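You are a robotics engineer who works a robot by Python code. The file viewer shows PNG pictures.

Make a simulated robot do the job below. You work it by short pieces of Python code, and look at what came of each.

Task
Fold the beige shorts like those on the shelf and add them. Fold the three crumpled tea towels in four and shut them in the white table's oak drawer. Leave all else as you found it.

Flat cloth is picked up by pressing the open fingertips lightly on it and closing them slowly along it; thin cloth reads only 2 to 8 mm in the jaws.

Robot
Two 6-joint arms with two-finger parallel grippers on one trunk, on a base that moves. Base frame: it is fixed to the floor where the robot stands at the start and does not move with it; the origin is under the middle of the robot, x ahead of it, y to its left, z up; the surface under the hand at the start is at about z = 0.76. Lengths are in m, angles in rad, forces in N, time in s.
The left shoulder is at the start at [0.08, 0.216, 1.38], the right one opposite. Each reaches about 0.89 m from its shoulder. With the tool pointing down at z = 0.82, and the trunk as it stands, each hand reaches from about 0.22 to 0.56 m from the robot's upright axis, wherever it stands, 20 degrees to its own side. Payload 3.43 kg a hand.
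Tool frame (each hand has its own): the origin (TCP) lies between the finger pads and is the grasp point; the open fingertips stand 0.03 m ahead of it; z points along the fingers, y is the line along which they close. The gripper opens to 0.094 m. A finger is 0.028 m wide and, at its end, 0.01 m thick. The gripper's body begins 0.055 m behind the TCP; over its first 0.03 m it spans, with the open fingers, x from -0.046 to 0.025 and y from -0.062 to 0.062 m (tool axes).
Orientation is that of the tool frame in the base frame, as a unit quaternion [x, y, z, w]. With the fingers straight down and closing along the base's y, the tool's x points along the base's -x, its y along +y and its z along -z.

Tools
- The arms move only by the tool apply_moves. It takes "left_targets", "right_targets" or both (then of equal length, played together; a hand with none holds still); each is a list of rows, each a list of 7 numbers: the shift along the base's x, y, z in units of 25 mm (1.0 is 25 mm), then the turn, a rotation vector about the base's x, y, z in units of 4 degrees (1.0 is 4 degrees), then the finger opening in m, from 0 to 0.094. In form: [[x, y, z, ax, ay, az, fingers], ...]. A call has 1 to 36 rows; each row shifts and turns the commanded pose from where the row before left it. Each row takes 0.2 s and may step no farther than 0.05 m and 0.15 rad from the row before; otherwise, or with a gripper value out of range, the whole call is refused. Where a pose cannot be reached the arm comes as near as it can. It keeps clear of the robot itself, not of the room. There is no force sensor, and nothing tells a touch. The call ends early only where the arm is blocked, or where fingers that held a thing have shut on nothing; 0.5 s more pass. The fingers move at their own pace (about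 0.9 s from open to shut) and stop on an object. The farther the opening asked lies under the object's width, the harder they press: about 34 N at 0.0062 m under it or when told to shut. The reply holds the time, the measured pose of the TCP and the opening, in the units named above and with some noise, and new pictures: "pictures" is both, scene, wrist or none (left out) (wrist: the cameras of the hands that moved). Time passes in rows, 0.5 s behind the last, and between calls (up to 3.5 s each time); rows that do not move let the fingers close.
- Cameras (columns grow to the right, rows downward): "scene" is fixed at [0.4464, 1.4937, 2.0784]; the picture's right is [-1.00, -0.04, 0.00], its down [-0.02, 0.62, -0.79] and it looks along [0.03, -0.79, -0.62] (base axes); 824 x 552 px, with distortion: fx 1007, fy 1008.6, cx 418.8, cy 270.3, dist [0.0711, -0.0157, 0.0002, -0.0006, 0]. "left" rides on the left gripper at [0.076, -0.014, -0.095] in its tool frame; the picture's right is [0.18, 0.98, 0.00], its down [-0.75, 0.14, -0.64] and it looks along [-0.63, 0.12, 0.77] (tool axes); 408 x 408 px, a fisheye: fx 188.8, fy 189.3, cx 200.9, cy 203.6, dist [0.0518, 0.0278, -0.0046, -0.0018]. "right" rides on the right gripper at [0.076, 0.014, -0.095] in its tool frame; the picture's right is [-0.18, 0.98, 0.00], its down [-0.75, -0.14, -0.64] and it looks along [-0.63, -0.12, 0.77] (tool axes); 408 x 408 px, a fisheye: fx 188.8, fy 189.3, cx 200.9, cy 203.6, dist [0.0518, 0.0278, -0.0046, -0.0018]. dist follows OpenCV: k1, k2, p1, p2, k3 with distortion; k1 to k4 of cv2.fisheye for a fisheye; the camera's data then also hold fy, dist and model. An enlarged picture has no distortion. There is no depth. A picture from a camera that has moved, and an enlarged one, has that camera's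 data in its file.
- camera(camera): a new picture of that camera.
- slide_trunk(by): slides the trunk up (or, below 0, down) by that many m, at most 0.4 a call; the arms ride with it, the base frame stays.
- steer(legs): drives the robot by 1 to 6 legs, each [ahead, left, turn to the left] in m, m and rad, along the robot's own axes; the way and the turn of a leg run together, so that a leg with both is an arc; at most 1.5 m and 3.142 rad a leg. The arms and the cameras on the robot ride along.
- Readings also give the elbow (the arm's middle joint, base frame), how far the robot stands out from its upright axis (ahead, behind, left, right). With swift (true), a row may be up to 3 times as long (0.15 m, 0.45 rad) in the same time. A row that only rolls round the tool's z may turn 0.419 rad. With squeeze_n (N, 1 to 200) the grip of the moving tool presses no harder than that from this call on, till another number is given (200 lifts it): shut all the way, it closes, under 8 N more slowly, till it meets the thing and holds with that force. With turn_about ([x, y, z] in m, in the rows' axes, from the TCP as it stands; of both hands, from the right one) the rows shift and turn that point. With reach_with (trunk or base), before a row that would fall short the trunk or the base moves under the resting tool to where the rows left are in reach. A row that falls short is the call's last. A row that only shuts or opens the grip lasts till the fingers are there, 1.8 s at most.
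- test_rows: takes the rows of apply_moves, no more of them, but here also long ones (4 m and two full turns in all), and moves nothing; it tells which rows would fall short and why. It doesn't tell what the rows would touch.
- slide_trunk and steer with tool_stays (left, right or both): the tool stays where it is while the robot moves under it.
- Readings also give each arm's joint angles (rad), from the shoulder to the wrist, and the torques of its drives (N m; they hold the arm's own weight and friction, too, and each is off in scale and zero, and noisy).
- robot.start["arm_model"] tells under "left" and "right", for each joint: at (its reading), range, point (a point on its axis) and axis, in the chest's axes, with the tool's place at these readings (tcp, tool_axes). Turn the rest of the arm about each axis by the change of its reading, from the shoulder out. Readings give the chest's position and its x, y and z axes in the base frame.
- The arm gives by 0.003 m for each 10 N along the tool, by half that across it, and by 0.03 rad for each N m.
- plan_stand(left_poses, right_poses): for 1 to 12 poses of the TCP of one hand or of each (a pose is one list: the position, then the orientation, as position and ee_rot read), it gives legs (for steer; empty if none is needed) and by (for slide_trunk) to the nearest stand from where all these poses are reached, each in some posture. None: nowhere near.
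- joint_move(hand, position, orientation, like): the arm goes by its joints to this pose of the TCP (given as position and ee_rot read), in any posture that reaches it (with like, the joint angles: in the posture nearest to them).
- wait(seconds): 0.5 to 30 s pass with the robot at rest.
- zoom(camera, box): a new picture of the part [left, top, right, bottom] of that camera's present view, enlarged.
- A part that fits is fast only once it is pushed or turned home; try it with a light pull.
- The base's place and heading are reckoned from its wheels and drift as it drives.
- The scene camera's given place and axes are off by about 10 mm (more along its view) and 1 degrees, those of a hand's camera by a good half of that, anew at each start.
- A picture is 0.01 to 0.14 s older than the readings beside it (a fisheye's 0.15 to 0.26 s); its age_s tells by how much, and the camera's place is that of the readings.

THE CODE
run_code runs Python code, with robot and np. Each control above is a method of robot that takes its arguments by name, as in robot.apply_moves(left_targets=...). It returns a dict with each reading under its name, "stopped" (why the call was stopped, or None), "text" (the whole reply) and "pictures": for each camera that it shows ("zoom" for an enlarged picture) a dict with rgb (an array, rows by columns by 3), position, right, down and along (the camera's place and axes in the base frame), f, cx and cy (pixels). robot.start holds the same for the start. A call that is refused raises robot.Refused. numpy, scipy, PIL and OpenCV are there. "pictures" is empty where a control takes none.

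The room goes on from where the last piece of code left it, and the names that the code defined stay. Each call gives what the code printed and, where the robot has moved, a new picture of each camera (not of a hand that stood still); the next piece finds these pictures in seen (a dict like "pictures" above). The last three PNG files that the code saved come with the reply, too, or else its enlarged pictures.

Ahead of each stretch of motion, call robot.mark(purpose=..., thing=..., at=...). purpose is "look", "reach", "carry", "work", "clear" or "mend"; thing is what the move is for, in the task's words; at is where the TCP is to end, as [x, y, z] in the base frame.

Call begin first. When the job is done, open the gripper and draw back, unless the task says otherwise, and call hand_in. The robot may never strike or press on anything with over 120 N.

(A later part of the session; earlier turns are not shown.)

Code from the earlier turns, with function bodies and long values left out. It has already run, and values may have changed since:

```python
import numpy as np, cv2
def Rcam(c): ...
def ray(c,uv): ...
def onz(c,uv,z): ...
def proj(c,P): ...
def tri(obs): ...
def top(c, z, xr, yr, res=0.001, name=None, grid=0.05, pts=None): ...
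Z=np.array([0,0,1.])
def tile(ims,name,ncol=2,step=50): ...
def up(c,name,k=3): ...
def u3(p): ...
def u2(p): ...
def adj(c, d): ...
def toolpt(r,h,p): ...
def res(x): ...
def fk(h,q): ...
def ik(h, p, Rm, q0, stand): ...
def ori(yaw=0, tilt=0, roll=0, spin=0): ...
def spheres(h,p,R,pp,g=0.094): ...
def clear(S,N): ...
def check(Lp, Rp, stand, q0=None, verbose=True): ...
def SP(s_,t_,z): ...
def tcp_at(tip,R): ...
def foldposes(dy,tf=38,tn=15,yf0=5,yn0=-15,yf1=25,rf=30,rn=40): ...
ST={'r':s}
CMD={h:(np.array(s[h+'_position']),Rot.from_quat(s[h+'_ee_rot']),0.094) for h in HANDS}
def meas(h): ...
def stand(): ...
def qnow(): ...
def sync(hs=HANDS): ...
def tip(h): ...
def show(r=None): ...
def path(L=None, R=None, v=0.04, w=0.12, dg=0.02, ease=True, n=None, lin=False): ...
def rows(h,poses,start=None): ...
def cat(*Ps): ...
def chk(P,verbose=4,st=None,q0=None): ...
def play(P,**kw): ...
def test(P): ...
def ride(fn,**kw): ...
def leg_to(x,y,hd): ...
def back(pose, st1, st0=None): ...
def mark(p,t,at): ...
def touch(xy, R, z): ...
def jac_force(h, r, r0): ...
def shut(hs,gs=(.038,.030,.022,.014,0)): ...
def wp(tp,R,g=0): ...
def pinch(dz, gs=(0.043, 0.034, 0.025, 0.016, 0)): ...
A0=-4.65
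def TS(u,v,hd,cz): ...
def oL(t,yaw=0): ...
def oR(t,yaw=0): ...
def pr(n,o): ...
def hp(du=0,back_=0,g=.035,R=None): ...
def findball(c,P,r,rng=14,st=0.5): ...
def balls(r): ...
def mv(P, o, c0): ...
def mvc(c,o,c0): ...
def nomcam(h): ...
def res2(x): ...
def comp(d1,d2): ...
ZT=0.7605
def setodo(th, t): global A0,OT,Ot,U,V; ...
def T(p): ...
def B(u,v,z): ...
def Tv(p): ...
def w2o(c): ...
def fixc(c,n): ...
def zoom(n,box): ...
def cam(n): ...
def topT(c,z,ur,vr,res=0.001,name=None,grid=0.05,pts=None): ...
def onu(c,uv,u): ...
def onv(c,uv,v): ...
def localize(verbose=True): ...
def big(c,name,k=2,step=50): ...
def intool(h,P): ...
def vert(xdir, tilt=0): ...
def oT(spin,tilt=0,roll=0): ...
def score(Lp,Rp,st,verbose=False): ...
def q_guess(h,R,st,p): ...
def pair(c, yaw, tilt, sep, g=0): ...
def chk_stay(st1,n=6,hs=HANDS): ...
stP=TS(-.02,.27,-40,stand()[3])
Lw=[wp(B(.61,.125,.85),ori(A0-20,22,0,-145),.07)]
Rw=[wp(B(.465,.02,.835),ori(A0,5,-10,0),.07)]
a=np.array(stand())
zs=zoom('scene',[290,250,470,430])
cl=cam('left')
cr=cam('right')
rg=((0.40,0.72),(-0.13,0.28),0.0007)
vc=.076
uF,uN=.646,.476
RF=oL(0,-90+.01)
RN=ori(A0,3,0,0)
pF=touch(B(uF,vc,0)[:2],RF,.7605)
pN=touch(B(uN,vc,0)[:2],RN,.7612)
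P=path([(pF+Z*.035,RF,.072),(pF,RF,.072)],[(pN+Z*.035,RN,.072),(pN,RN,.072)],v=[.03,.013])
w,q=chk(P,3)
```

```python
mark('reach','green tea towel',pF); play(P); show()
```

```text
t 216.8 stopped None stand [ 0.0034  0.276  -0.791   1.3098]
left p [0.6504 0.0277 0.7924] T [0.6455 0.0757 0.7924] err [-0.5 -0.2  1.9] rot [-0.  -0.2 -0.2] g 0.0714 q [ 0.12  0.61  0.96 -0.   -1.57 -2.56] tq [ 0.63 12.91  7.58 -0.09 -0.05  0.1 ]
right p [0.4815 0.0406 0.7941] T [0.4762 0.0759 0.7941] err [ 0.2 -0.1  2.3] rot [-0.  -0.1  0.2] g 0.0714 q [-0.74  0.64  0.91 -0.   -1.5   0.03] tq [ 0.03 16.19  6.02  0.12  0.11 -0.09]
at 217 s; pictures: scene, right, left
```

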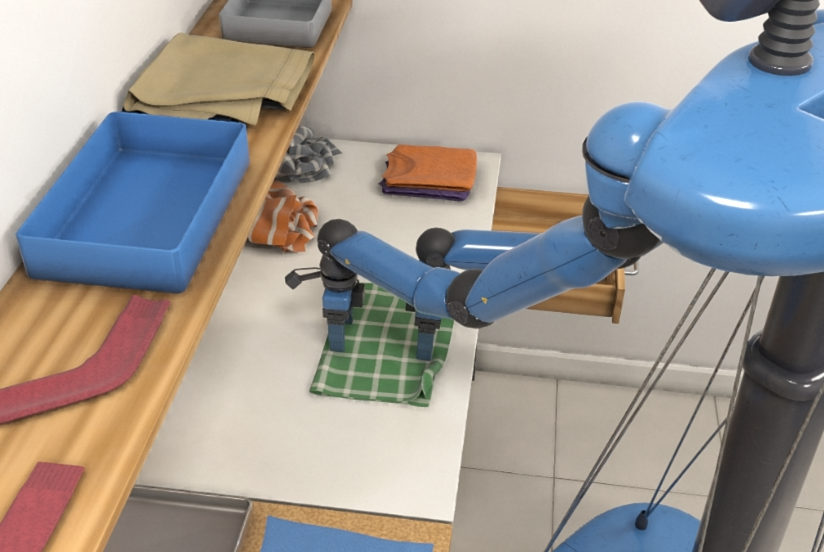

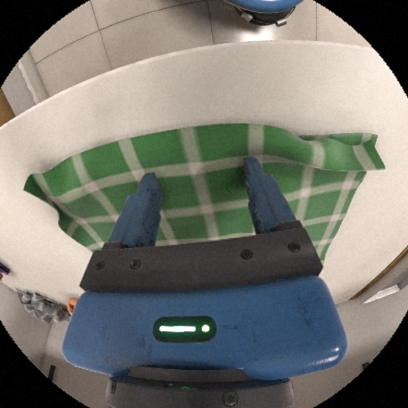

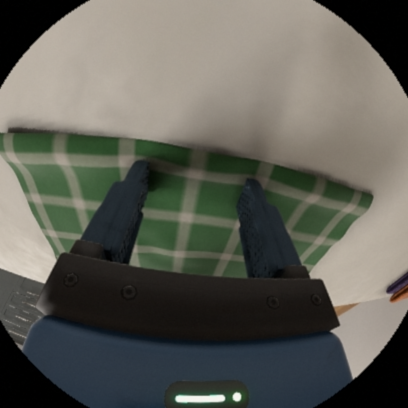

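```python
def pinch2(dz,gs):
    # closes in a ramp while the press grows by dz
    n=len(gs); P={}
    for h,d in dz.items():
        p,R,g=CMD[h]; P[h]=[(p-Z*d*min(1,(i+1)/2),R,gs[i]) for i in range(n)]
    return P
mark('work','green tea towel',pF)
t_=ST['r']['t']
play(pinch2({'left':.0012,'right':.001},(.060,.046,.032,.018,0))); show()
z1=zoom('left',[120,110,290,260]); z2=zoom('right',[120,90,290,240]); zs=zoom('scene',[300,270,470,420])
tile([cv2.resize(z['rgb'],None,fx=2,fy=2,interpolation=cv2.INTER_CUBIC) for z in (z1,z2)],'a2.png',2,0); tile([zs],'a1.png',1)
```

```text
t 221.6 stopped None stand [ 0.0034  0.276  -0.791   1.3098]
left p [0.6505 0.0278 0.7926] T [0.6456 0.0758 0.7926] err [-0.4 -0.1  3.3] rot [-0.2 -0.3 -0. ] g 0.012 q [ 0.12  0.61  0.96  0.   -1.57 -2.55] tq [ 0.68 11.94  5.98 -0.1   0.26  0.07]
right p [0.4813 0.0413 0.794 ] T [0.4759 0.0766 0.794 ] err [-0.   0.6  3.2] rot [-0.2 -0.2 -0. ] g 0.0113 q [-0.74  0.64  0.91 -0.   -1.5   0.04] tq [ 0.06 14.98  5.12  0.15 -0.14 -0.08]
at 222 s; pictures: scene, right, left, a2.png, a1.png
```

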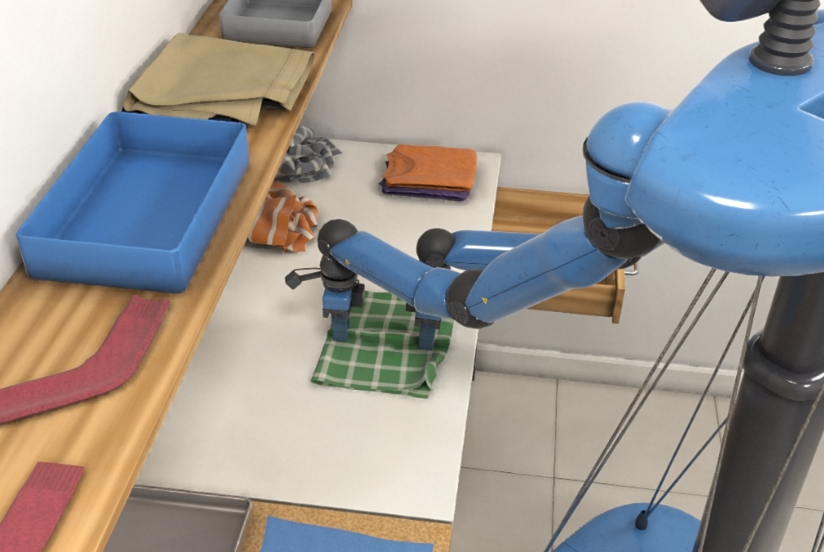

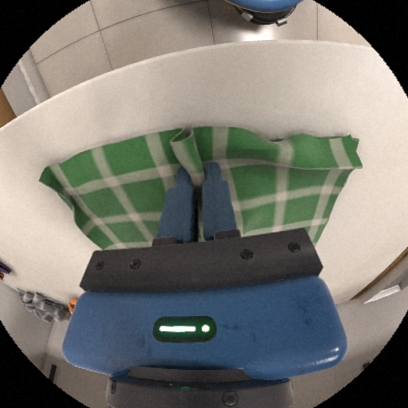

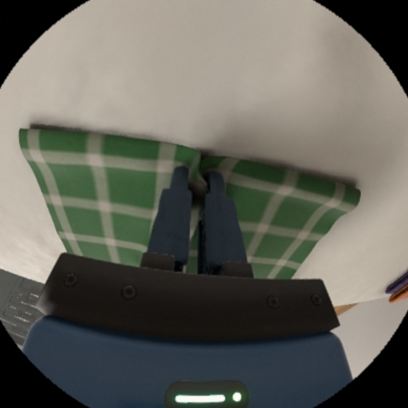

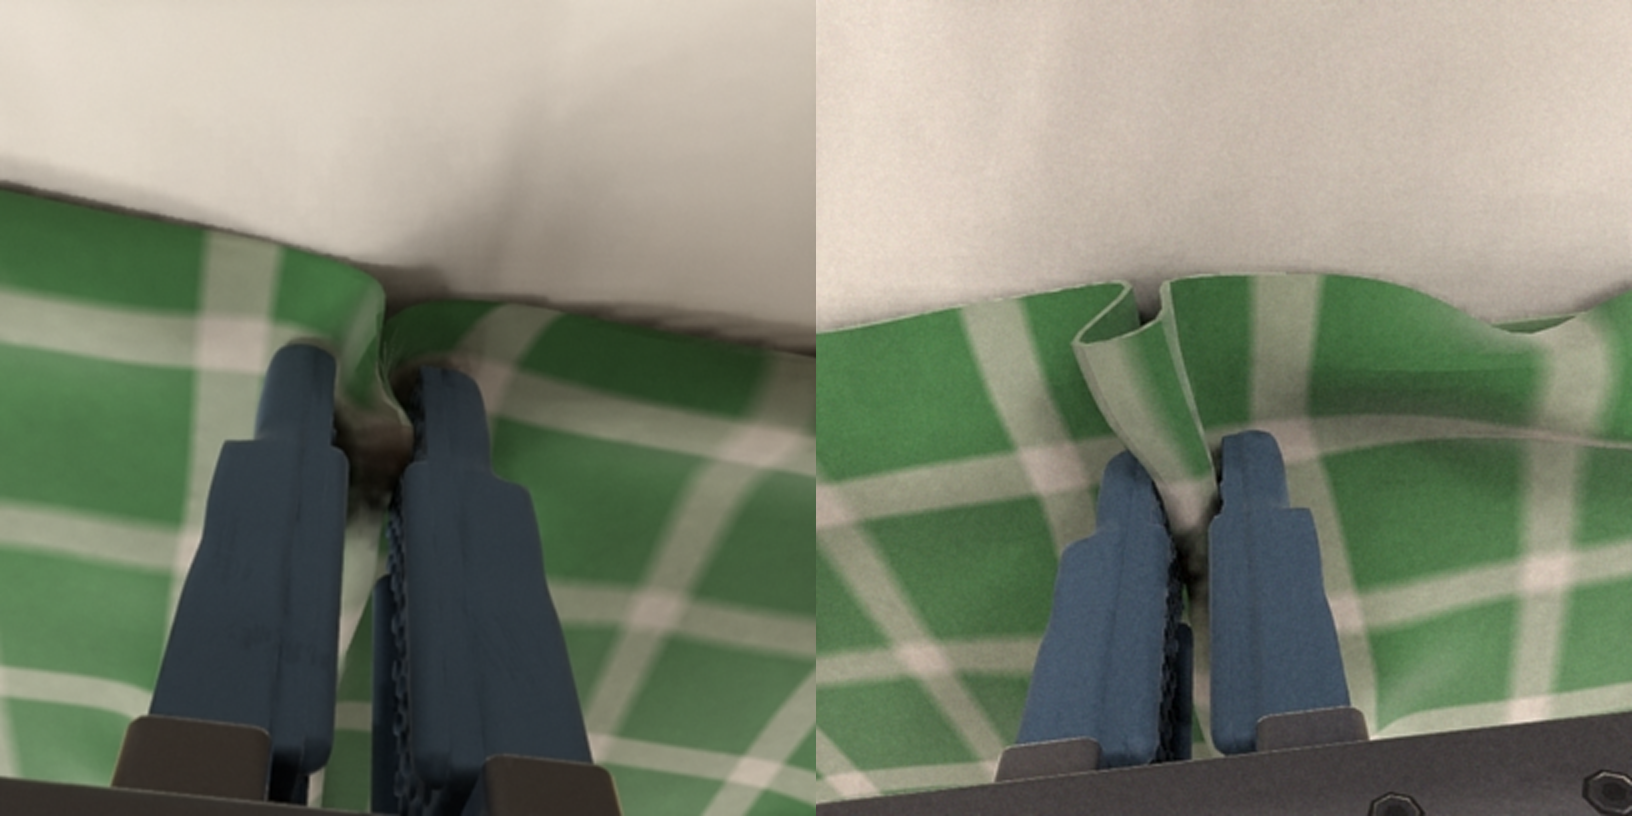

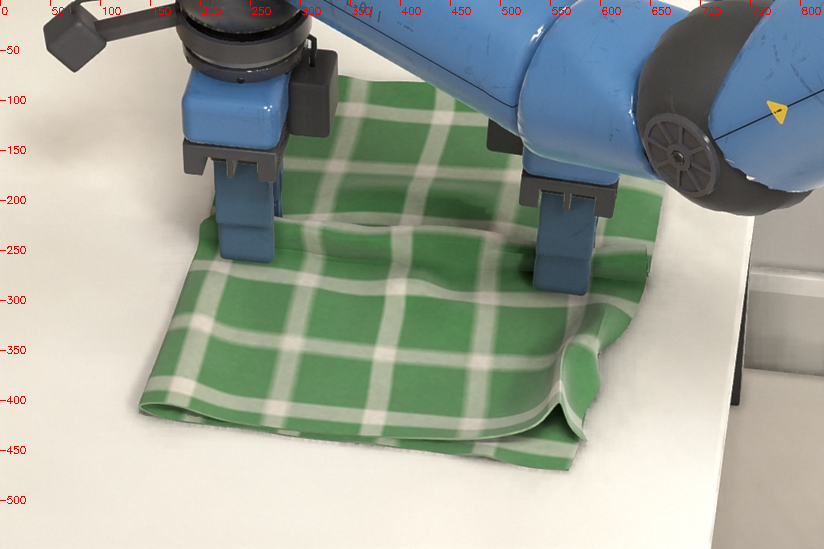

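```python
sep=uF-uN
stD=TS(-.15,-.03,-22,stand()[3])
hov=pair(B(.31,-.3825,.925),0,25,sep)
hb=[back(h_,stD) for h_ in hov]; print([T(h_[0]).round(3) for h_ in hb])
W=[pair(B(.558,.074,.83),-87,6,sep),pair(B(.52,.04,.915),-70,20,sep),pair(B(.42,-.09,.93),-42,25,sep),hb]
P=path([w[0] for w in W],[w[1] for w in W],v=[.025,.03,.04,.04]); w,q=chk(P,3); test(P)
```

```text
[array([ 0.318, -0.124,  0.952]), array([ 0.262, -0.285,  0.952])]
 0 l e0.000 q[ 0.13  0.6   1.    0.01 -1.59 -2.55] dq0.03 m0.42 (0.056, 'table', 'finger') | r e0.000 q[-0.75  0.65  0.91 -0.02 -1.52  0.03] dq0.02 m0.49 (0.058, 'table', 'finger') | arms 0.015 fore/fore
 3 l e0.000 q[ 0.17  0.54  1.3   0.1  -1.77 -2.5 ] dq0.10 m0.24 (0.07, 'shelf', 'fore') | r e0.000 q[-0.78  0.66  1.09 -0.12 -1.75 -0.03] dq0.08 m0.26 (0.123, 'table', 'finger') | arms 0.013 fore/fore
 6 l e0.000 q[ 0.17  0.42  1.72  0.21 -1.88 -2.19] dq0.13 m0.12 (0.087, 'shelf', 'cam') | r e0.000 q[-0.77  0.56  1.49 -0.33 -1.94 -0.39] dq0.13 m0.07 (0.195, 'table', 'finger') | arms 0.050 fore/fore
 9 l e0.000 q[-0.02  0.31  1.93  0.09 -1.85 -1.76] dq0.16 m0.16 (0.162, 'shelf', 'cam') | r e0.000 q[-0.6   0.4   1.79 -0.31 -1.9  -0.86] dq0.17 m0.11 (0.209, 'table', 'finger') | arms 0.067 body/body
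12 l e0.000 q[-0.35  0.3   1.95 -0.17 -1.83 -1.26] dq0.16 m0.18 (0.195, 'table', 'upper') | r e0.000 q[-0.29  0.29  1.95 -0.11 -1.82 -1.36] dq0.16 m0.19 (0.217, 'table', 'finger') | arms 0.066 body/body
15 l e0.000 q[-0.64  0.39  1.79 -0.36 -1.89 -0.81] dq0.15 m0.12 (0.212, 'table', 'finger') | r e0.000 q[ 0.01  0.29  1.95  0.13 -1.82 -1.81] dq0.15 m0.19 (0.219, 'dr_left', 'finger') | arms 0.067 body/body
17 l e0.000 q[-0.75  0.46  1.67 -0.42 -1.9  -0.62] dq0.06 m0.11 (0.219, 'table', 'finger') | r e0.000 q[ 0.13  0.31  1.9   0.22 -1.83 -1.99] dq0.06 m0.18 (0.222, 'dr_left', 'finger') | arms 0.066 body/body
rows 18 worst 0.01
every row is in reach
at 222 s; pictures: scene
```

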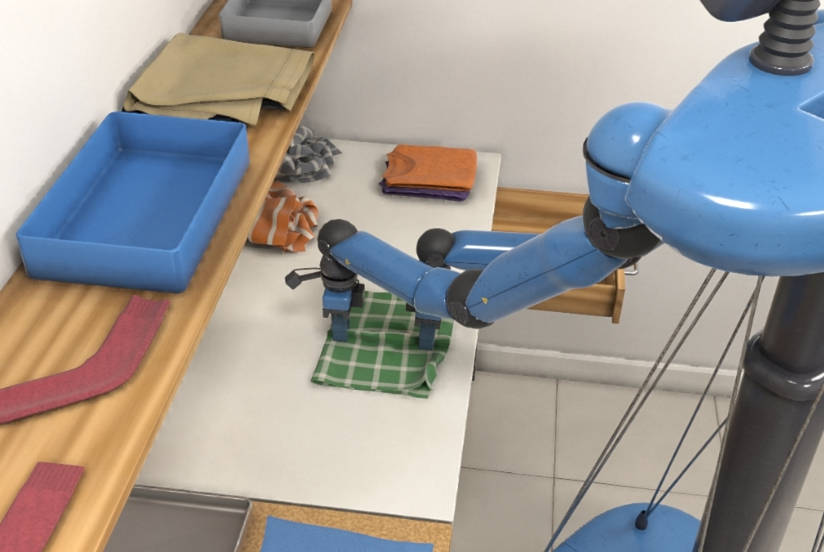

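```python
W=[pair(B(.559,.075,.83),-88,5,sep),pair(B(.53,.05,.92),-74,19,sep)]
P=path([w[0] for w in W],[w[1] for w in W],v=[.025,.028]); w,q=chk(P,0)
mark('work','green tea towel',P['left'][-1][0]); play(P); show()
z1=zoom('left',[40,40,330,300]); z2=zoom('right',[60,30,350,290]); zs=zoom('scene',[290,200,500,400])
tile([cv2.resize(z['rgb'],None,fx=2,fy=2,interpolation=cv2.INTER_CUBIC) for z in (z1,z2)],'a2.png',2,0); tile([zs],'a1.png',1)
```

```text
rows 8 worst 0.007
t 223.7 stopped None stand [ 0.0034  0.276  -0.791   1.3097]
left p [0.6142 0.0379 0.9493] T [0.6087 0.0832 0.9493] err [-0.3  0.4  0.9] rot [0.1 0.  0.1] g 0.0109 q [ 0.18  0.44  1.73  0.24 -1.91 -2.22] tq [ 0.69 12.35  7.85  0.09  0.39  0.05]
right p [0.4475 0.0032 0.949 ] T [0.4451 0.036  0.949 ] err [-0.5  0.1  0.6] rot [ 0.1 -0.  -0. ] g 0.0109 q [-0.79  0.58  1.48 -0.35 -1.97 -0.35] tq [-0.04 18.36  6.72 -0.29  0.12 -0.04]
at 225 s; pictures: scene, right, left, a2.png, a1.png
```

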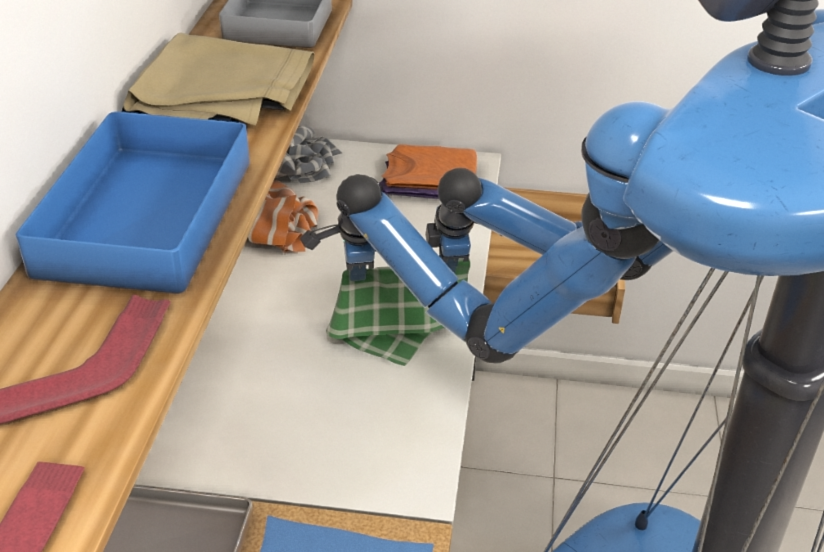

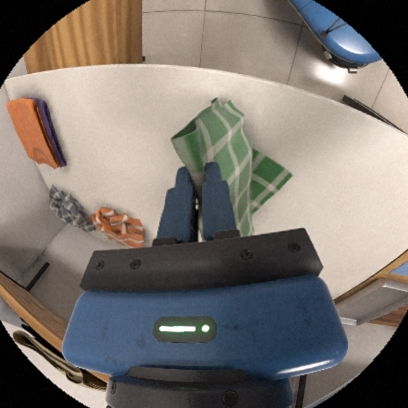

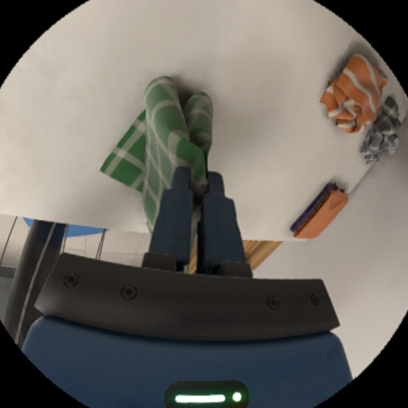

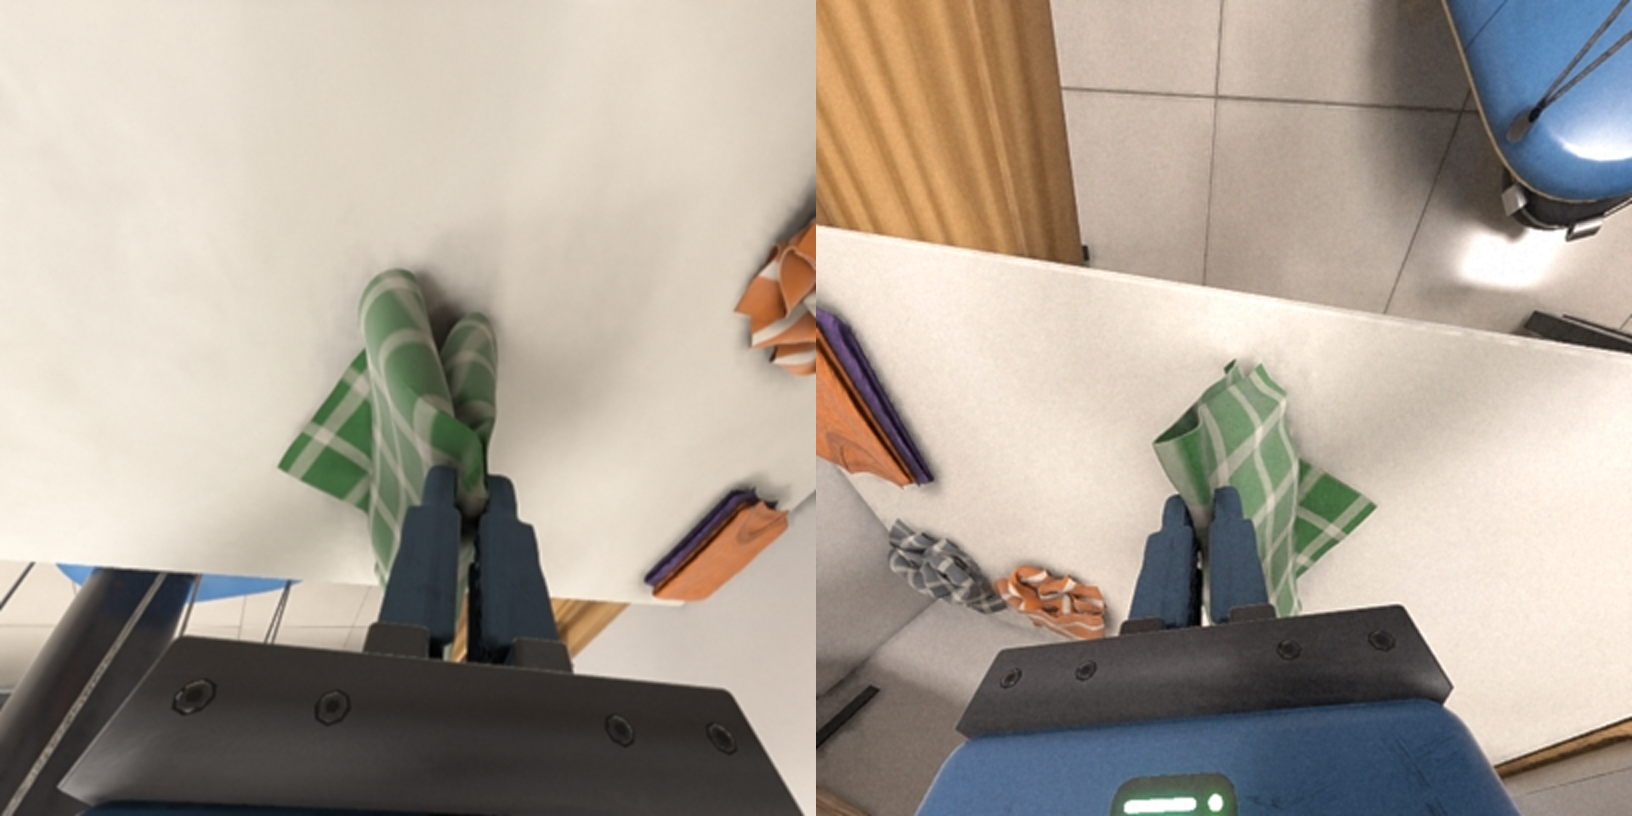

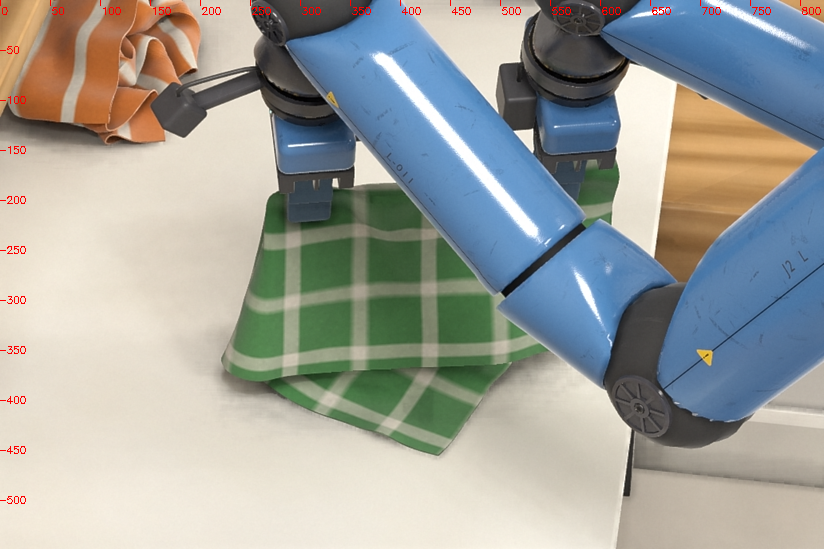

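```python
W=[pair(B(.555,.06,.885),-82,19,sep),pair(B(.572,.125,.825),-86,20,sep),pair(B(.575,.19,.778),-87,22,sep)]
P=path([w[0] for w in W],[w[1] for w in W],v=.025); w,q=chk(P,3); 
zt=W[-1][0][1].apply([0,0,1])
W2=[pair(B(.575,.192,.779),-87,22,sep,.035),pair(B(.575,.205,.80),-87,22,sep,.045),pair(B(.57,.215,.85),-80,22,sep,.045)]
score([w[0] for w in W2],[w[1] for w in W2],stand(),True)
```

```text
0 l e0.000 q[ 0.19  0.45  1.68  0.25 -1.88 -2.26] dq0.05 m0.13 (0.076, 'shelf', 'cam') | r e0.000 q[-0.8   0.6   1.42 -0.35 -1.94 -0.31] dq0.06 m0.07 (0.197, 'table', 'finger') | arms 0.045 fore/fore
 3 l e0.000 q[ 0.25  0.48  1.47  0.28 -1.75 -2.48] dq0.05 m0.26 (0.066, 'shelf', 'fore') | r e0.000 q[-0.86  0.68  1.12 -0.35 -1.79 -0.05] dq0.09 m0.21 (0.15, 'table', 'finger') | arms 0.010 fore/fore
 6 l e0.000 q[ 0.37  0.42  1.42  0.32 -1.68 -2.66] dq0.06 m0.32 (0.072, 'shelf', 'fore') | r e0.000 q[-0.96  0.78  0.79 -0.35 -1.63  0.16] dq0.12 m0.38 (0.106, 'table', 'finger') | arms -0.011 fore/fore
 9 l e0.000 q[ 0.48  0.37  1.37  0.36 -1.62 -2.82] dq0.05 m0.19 (0.067, 'table', 'finger') | r e0.009 q[-1.05  0.9   0.45 -0.36 -1.46  0.34] dq0.07 m0.41 (0.067, 'table', 'finger') | arms -0.031 fore/fore
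10 l e0.000 q[ 0.5   0.36  1.36  0.37 -1.61 -2.84] dq0.02 m0.16 (0.061, 'table', 'finger') | r e0.016 q[-1.07  0.89  0.45 -0.36 -1.46  0.36] dq0.01 m0.41 (0.061, 'table', 'finger') | arms -0.031 fore/fore
rows 11 worst -0.047
 0 l e0.000 q[ 0.51  0.36  1.36  0.37 -1.62 -2.84] dq0.37 m0.16 (0.056, 'table', 'finger') | r e0.016 q[-1.07  0.9   0.43 -0.36 -1.46  0.36] dq0.67 m0.40 (0.056, 'table', 'finger') | arms -0.032 fore/fore
 1 l e0.000 q[ 0.53  0.36  1.43  0.38 -1.69 -2.84] dq0.07 m0.16 (0.075, 'table', 'finger') | r e0.009 q[-1.09  0.92  0.46 -0.36 -1.5   0.37] dq0.04 m0.42 (0.075, 'table', 'finger') | arms -0.035 fore/fore
 2 l e0.000 q[ 0.57  0.33  1.64  0.38 -1.82 -2.7 ] dq0.20 m0.19 (0.072, 'shelf', 'fore') | r e0.000 q[-1.09  0.85  0.75 -0.38 -1.67  0.18] dq0.29 m0.34 (0.125, 'table', 'finger') | arms -0.013 fore/fore
at 225 s; pictures: none, as the robot has not moved
```

```python
W=[pair(B(.545,.025,.888),-74,16,sep),pair(B(.56,-.03,.828),-76,15,sep),pair(B(.57,-.085,.78),-78,17,sep)]
P=path([w[0] for w in W],[w[1] for w in W],v=.025); w,q=chk(P,3); 
W2=[pair(B(.57,-.085,.781),-78,17,sep,.035),pair(B(.565,-.082,.81),-78,17,sep,.045),pair(B(.55,-.075,.86),-74,20,sep,.045)]
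score([w[0] for w in W2],[w[1] for w in W2],stand(),True)
```

```text
0 l e0.000 q[ 0.18  0.45  1.68  0.23 -1.88 -2.23] dq0.05 m0.12 (0.078, 'shelf', 'cam') | r e0.000 q[-0.78  0.59  1.44 -0.34 -1.94 -0.35] dq0.04 m0.07 (0.197, 'table', 'finger') | arms 0.048 fore/fore
 3 l e0.000 q[ 0.11  0.53  1.39  0.18 -1.71 -2.23] dq0.10 m0.30 (0.086, 'shelf', 'fore') | r e0.000 q[-0.68  0.61  1.25 -0.27 -1.77 -0.36] dq0.07 m0.24 (0.149, 'table', 'finger') | arms 0.047 fore/fore
 6 l e0.000 q[ 0.05  0.65  1.03  0.17 -1.47 -2.24] dq0.13 m0.54 (0.091, 'shelf', 'fore') | r e0.000 q[-0.6   0.65  1.02 -0.26 -1.58 -0.36] dq0.08 m0.43 (0.099, 'table', 'finger') | arms 0.048 fore/fore
 9 l e0.000 q[ 0.01  0.81  0.62  0.19 -1.2  -2.28] dq0.10 m0.59 (0.065, 'table', 'finger') | r e0.000 q[-0.55  0.71  0.8  -0.28 -1.41 -0.34] dq0.05 m0.60 (0.065, 'table', 'finger') | arms 0.051 fore/fore
rows 10 worst 0.01
 0 l e0.000 q[ 0.01  0.8   0.63  0.19 -1.2  -2.28] dq0.47 m0.60 (0.061, 'table', 'finger') | r e0.000 q[-0.55  0.71  0.8  -0.28 -1.41 -0.34] dq0.30 m0.60 (0.061, 'table', 'finger') | arms 0.051 fore/fore
 1 l e0.000 q[ 0.01  0.74  0.84  0.18 -1.35 -2.25] dq0.20 m0.66 (0.088, 'table', 'finger') | r e0.000 q[-0.55  0.67  0.96 -0.28 -1.53 -0.37] dq0.16 m0.48 (0.088, 'table', 'finger') | arms 0.050 fore/fore
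 2 l e0.000 q[ 0.02  0.62  1.21  0.19 -1.53 -2.14] dq0.37 m0.47 (0.096, 'shelf', 'fore') | r e0.000 q[-0.57  0.6   1.24 -0.32 -1.68 -0.49] dq0.27 m0.32 (0.136, 'table', 'finger') | arms 0.056 fore/fore
at 225 s; pictures: none, as the robot has not moved
```

```python
mark('mend','green tea towel',P['left'][-1][0]); play(P)
def relpath(W,v=.03):
    # first pose: opening row(s); the rest flows
    P0={'left':[W[0][0]],'right':[W[0][1]]}; old=dict(CMD); CMD['left'],CMD['right']=W[0]
    P1=path([w[0] for w in W[1:]],[w[1] for w in W[1:]],v=v); CMD.update(old); return cat(P0,P1)
P=relpath(W2,[.015,.03]); play(P); show()
zs=zoom('scene',[290,220,500,420]); tile([zs],'a1.png',1)
```

```text
t 228.9 stopped None stand [ 0.0034  0.276  -0.791   1.3097]
left p [ 0.6251 -0.0883  0.8882] T [ 0.6291 -0.0418  0.8882] err [ 0.2 -0.1  0. ] rot [-0.1 -0.1  0.2] g 0.0441 q [ 0.01  0.61  1.22  0.19 -1.53 -2.14] tq [ 0.77 14.6   8.8   0.14  0.29  0.08]
right p [ 0.4584 -0.1228  0.8888] T [ 0.4654 -0.0888  0.8888] err [-0.1 -0.2  0.6] rot [-0.   0.1 -0. ] g 0.0445 q [-0.57  0.6   1.25 -0.32 -1.7  -0.49] tq [-0.16 17.38  7.53 -0.25  0.24 -0.05]
at 229 s; pictures: scene, right, left, a1.png
```

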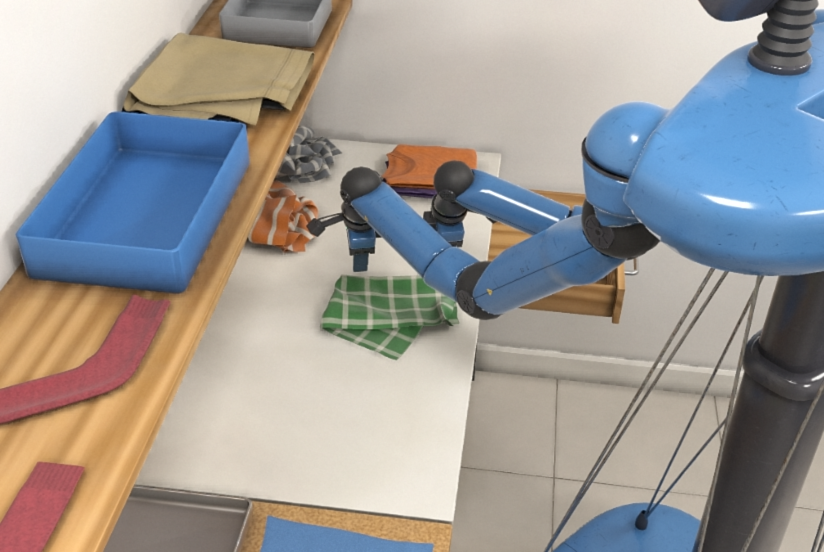

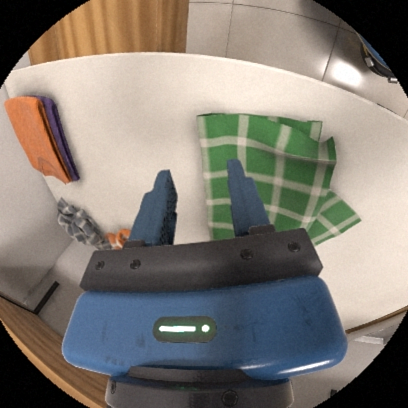

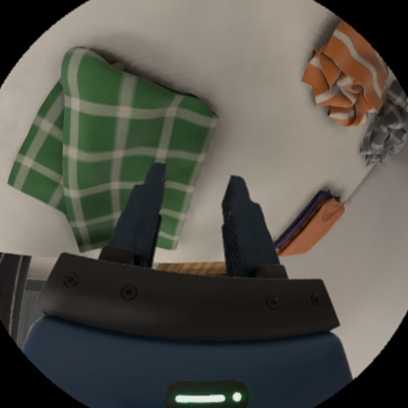

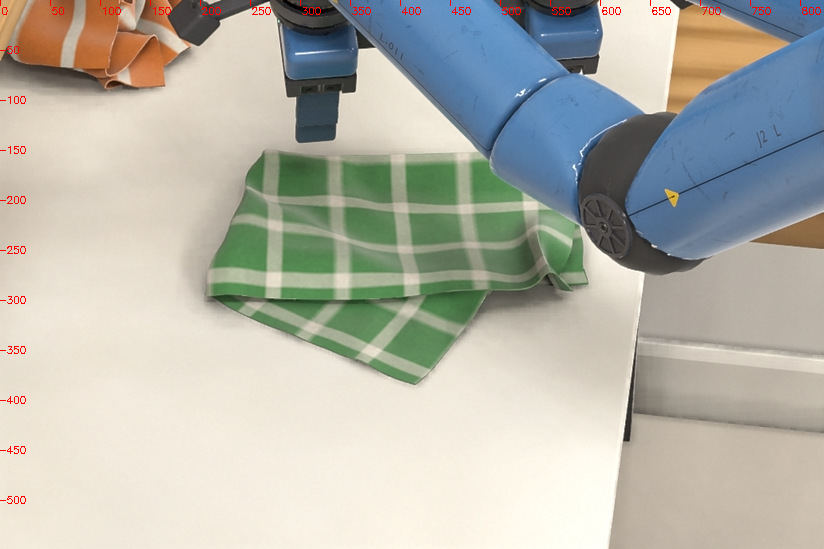

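```python
z2=zoom('right',[250,95,370,215]); zs=zoom('scene',[415,290,475,340]); cr=cam('right'); cl=cam('left')
tile([cv2.resize(z2['rgb'],None,fx=2,fy=2,interpolation=cv2.INTER_CUBIC),zs],'a1.png',2)
rg=((0.38,0.72),(-0.16,0.20),0.0006)
tile([topT(cam('scene'),ZT+.008,*rg),topT(cl,ZT+.008,*rg),topT(cr,ZT+.008,*rg)],'a2.png',3,0)
```

```text
at 229 s; pictures: a1.png, a2.png
```

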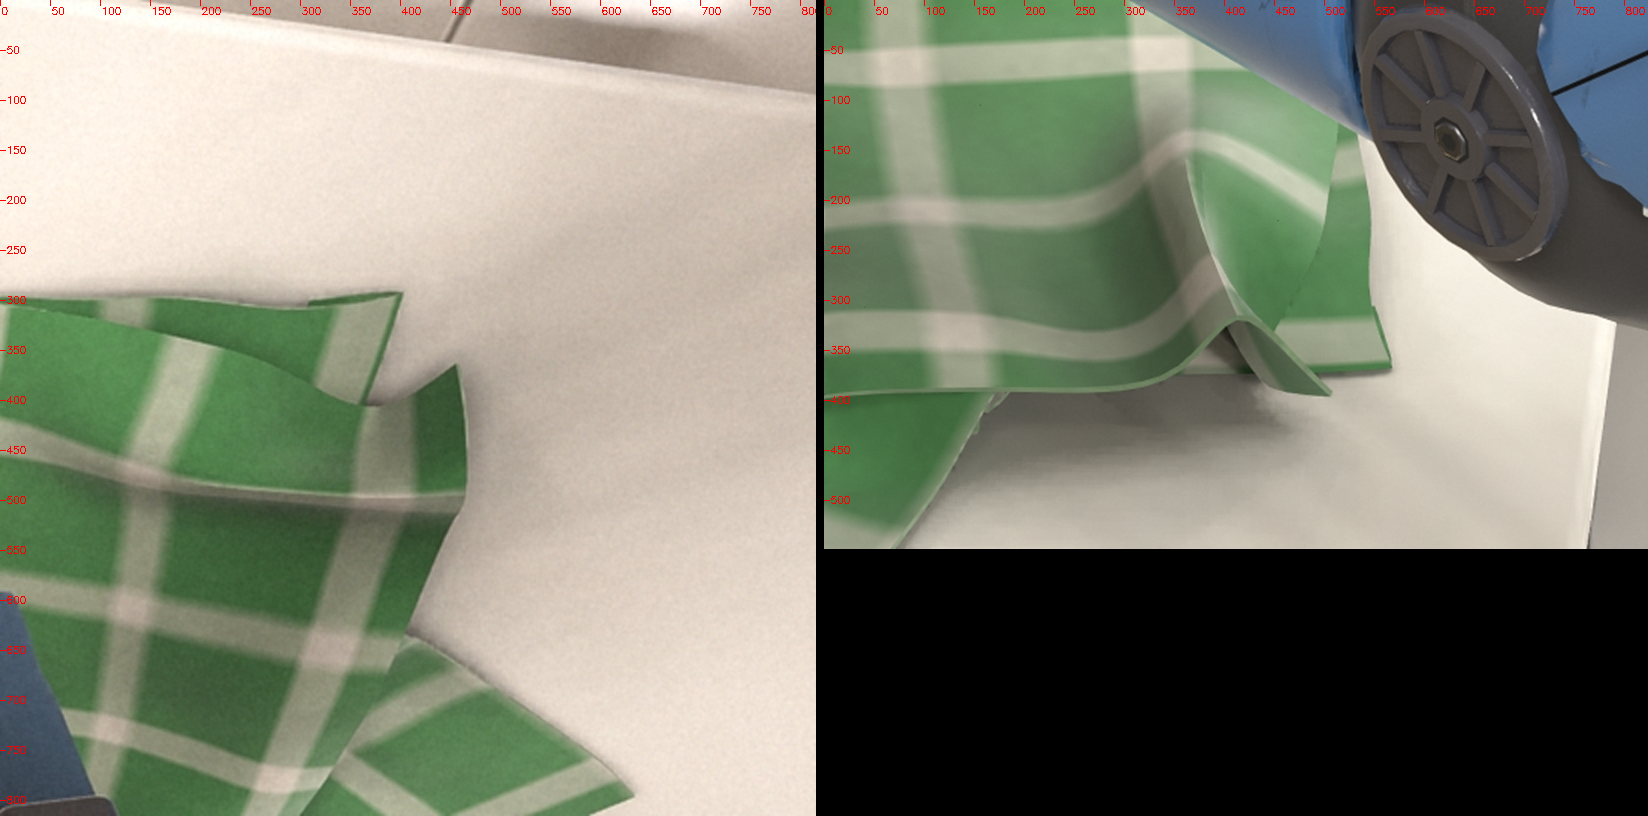

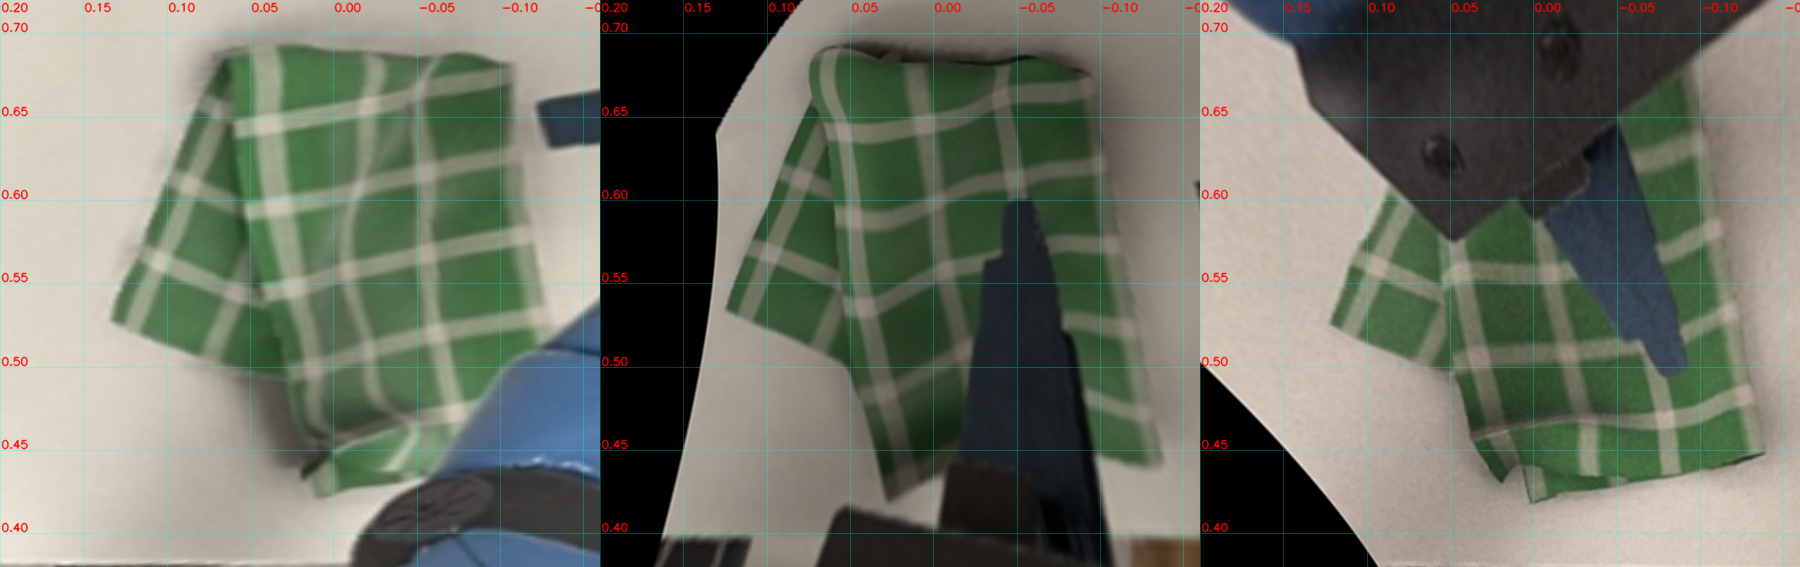

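```python
pr('apex end',[(z2,[[465/2,505/2]]),(zs,[[416,320]])])
pr('corner Y',[(z2,[[457/2,365/2]]),(zs,[[507,394]])])
pr('apex stripe1',[(z2,[[380/2,500/2]]),(zs,[[392,270]])])
pr('apex stripe2',[(z2,[[130/2,482/2]]),(zs,[[362,145]])])
pr('A fold corner',[(z2,[[402/2,293/2]]),(zs,[[567,368]])])
```

```text
apex end [0.4477 0.0287 0.7922] [0.0017 0.0017]
corner Y [0.4298 0.0203 0.7689] [0. 0.]
apex stripe1 [0.4525 0.0143 0.7905] [0.0005 0.0005]
apex stripe2 [ 0.4647 -0.0345  0.7792] [0.0022 0.0022]
A fold corner [0.42   0.0046 0.7628] [0.0003 0.0003]
at 229 s; pictures: none, as the robot has not moved
```

```python
RY=oR(0,14)
gY=B(.4535,.012,.768)
Lw=[wp(B(.58,.10,.87),oL(15,-50),.044),wp(B(.52,.21,.85),oL(14,-12),.044),wp(B(.51,.215,.845),oL(14,-10),.044)]
Rw=[wp(B(.46,-.04,.845),ori(A0,6,6,55),.05),wp(gY+Z*.04,RY,.05),wp(gY,RY,.05)]
P=path(Lw,Rw,v=[.04,.04,.015]); w,q=chk(P,3); test(P)
```

```text
0 l e0.000 q[ 0.02  0.59  1.27  0.18 -1.56 -2.12] dq0.05 m0.44 (0.1, 'shelf', 'fore') | r e0.000 q[-0.57  0.6   1.25 -0.3  -1.69 -0.53] dq0.04 m0.32 (0.136, 'table', 'finger') | arms 0.060 fore/fore
 3 l e0.000 q[ 0.08  0.41  1.6   0.13 -1.73 -1.96] dq0.10 m0.28 (0.13, 'shelf', 'cam') | r e0.000 q[-0.57  0.57  1.3  -0.2  -1.71 -0.82] dq0.10 m0.29 (0.133, 'table', 'finger') | arms 0.073 body/body
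 6 l e0.000 q[ 0.13  0.27  1.82  0.07 -1.84 -1.82] dq0.06 m0.17 (0.149, 'table', 'finger') | r e0.000 q[-0.58  0.56  1.29 -0.09 -1.74 -1.13] dq0.10 m0.27 (0.127, 'table', 'finger') | arms 0.088 body/body
 9 l e0.000 q[ 0.17  0.13  1.99  0.02 -1.87 -1.62] dq0.07 m0.14 (0.144, 'table', 'finger') | r e0.000 q[-0.61  0.57  1.25 -0.04 -1.75 -1.43] dq0.10 m0.26 (0.119, 'table', 'finger') | arms 0.097 body/body
12 l e0.000 q[ 0.2   0.02  2.1  -0.05 -1.87 -1.41] dq0.07 m0.13 (0.134, 'table', 'finger') | r e0.000 q[-0.63  0.59  1.18 -0.01 -1.74 -1.74] dq0.11 m0.27 (0.105, 'table', 'finger') | arms 0.107 body/body
15 l e0.000 q[ 0.19 -0.03  2.13 -0.08 -1.87 -1.27] dq0.01 m0.14 (0.127, 'table', 'finger') | r e0.000 q[-0.63  0.6   1.06  0.   -1.66 -1.9 ] dq0.04 m0.35 (0.076, 'table', 'finger') | arms 0.117 body/body
17 l e0.000 q[ 0.18 -0.04  2.14 -0.09 -1.86 -1.25] dq0.01 m0.14 (0.125, 'table', 'finger') | r e0.000 q[-0.63  0.61  0.99  0.   -1.59 -1.9 ] dq0.02 m0.41 (0.056, 'table', 'finger') | arms 0.119 body/flange
rows 18 worst 0.02
every row is in reach
at 229 s; pictures: scene
```

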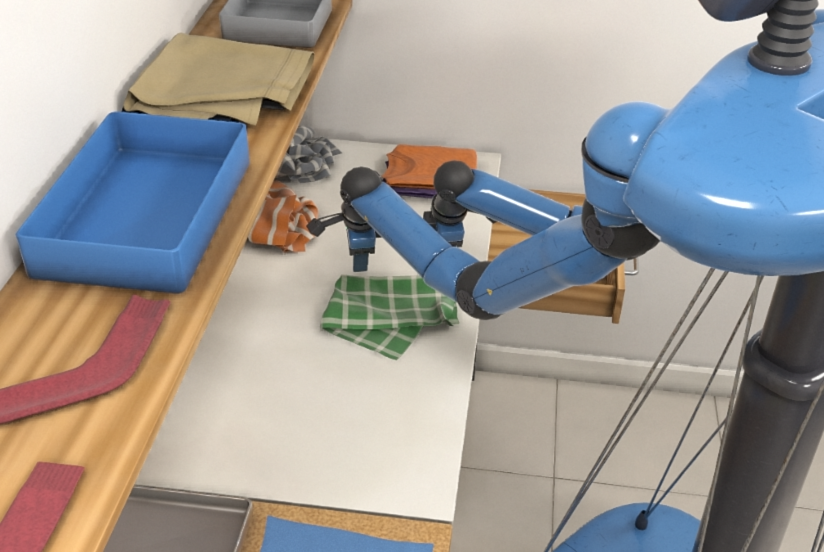

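```python
Lw=[wp(B(.58,.085,.865),oL(14,-50),.044),wp(B(.52,.17,.845),oL(12,-12),.044),wp(B(.515,.172,.842),oL(12,-10),.044)]
P=path(Lw,Rw,v=[.04,.04,.015]); w,q=chk(P,0)
mark('reach','green tea towel',P['right'][-1][0]); play(P)
p,R,g=CMD['right']; play({'right':[(p,R,0)]}); show()
z2=zoom('right',[120,90,290,240]); zs=zoom('scene',[400,270,490,350])
tile([cv2.resize(z2['rgb'],None,fx=2,fy=2,interpolation=cv2.INTER_CUBIC),zs],'a1.png',2)
```

```text
rows 18 worst 0.017
t 234.2 stopped None stand [ 0.0034  0.276  -0.791   1.3097]
left p [0.5212 0.135  0.8719] T [0.5086 0.173  0.8719] err [-0.2 -0.1  0.6] rot [-0.1 -0.2 -0.1] g 0.0441 q [ 0.09  0.04  2.04 -0.1  -1.89 -1.16] tq [ 0.72  6.89  8.15 -0.18  0.25  0.1 ]
right p [ 0.4542 -0.0219  0.7985] T [0.4536 0.0115 0.7985] err [ 0.1 -0.5  0.5] rot [ 0.  -0.2 -0.2] g 0.0025 q [-0.63  0.6   1.01  0.   -1.6  -1.9 ] tq [ 0.38 18.15  7.14  0.05  0.   -0.11]
at 234 s; pictures: scene, right, left, a1.png
```

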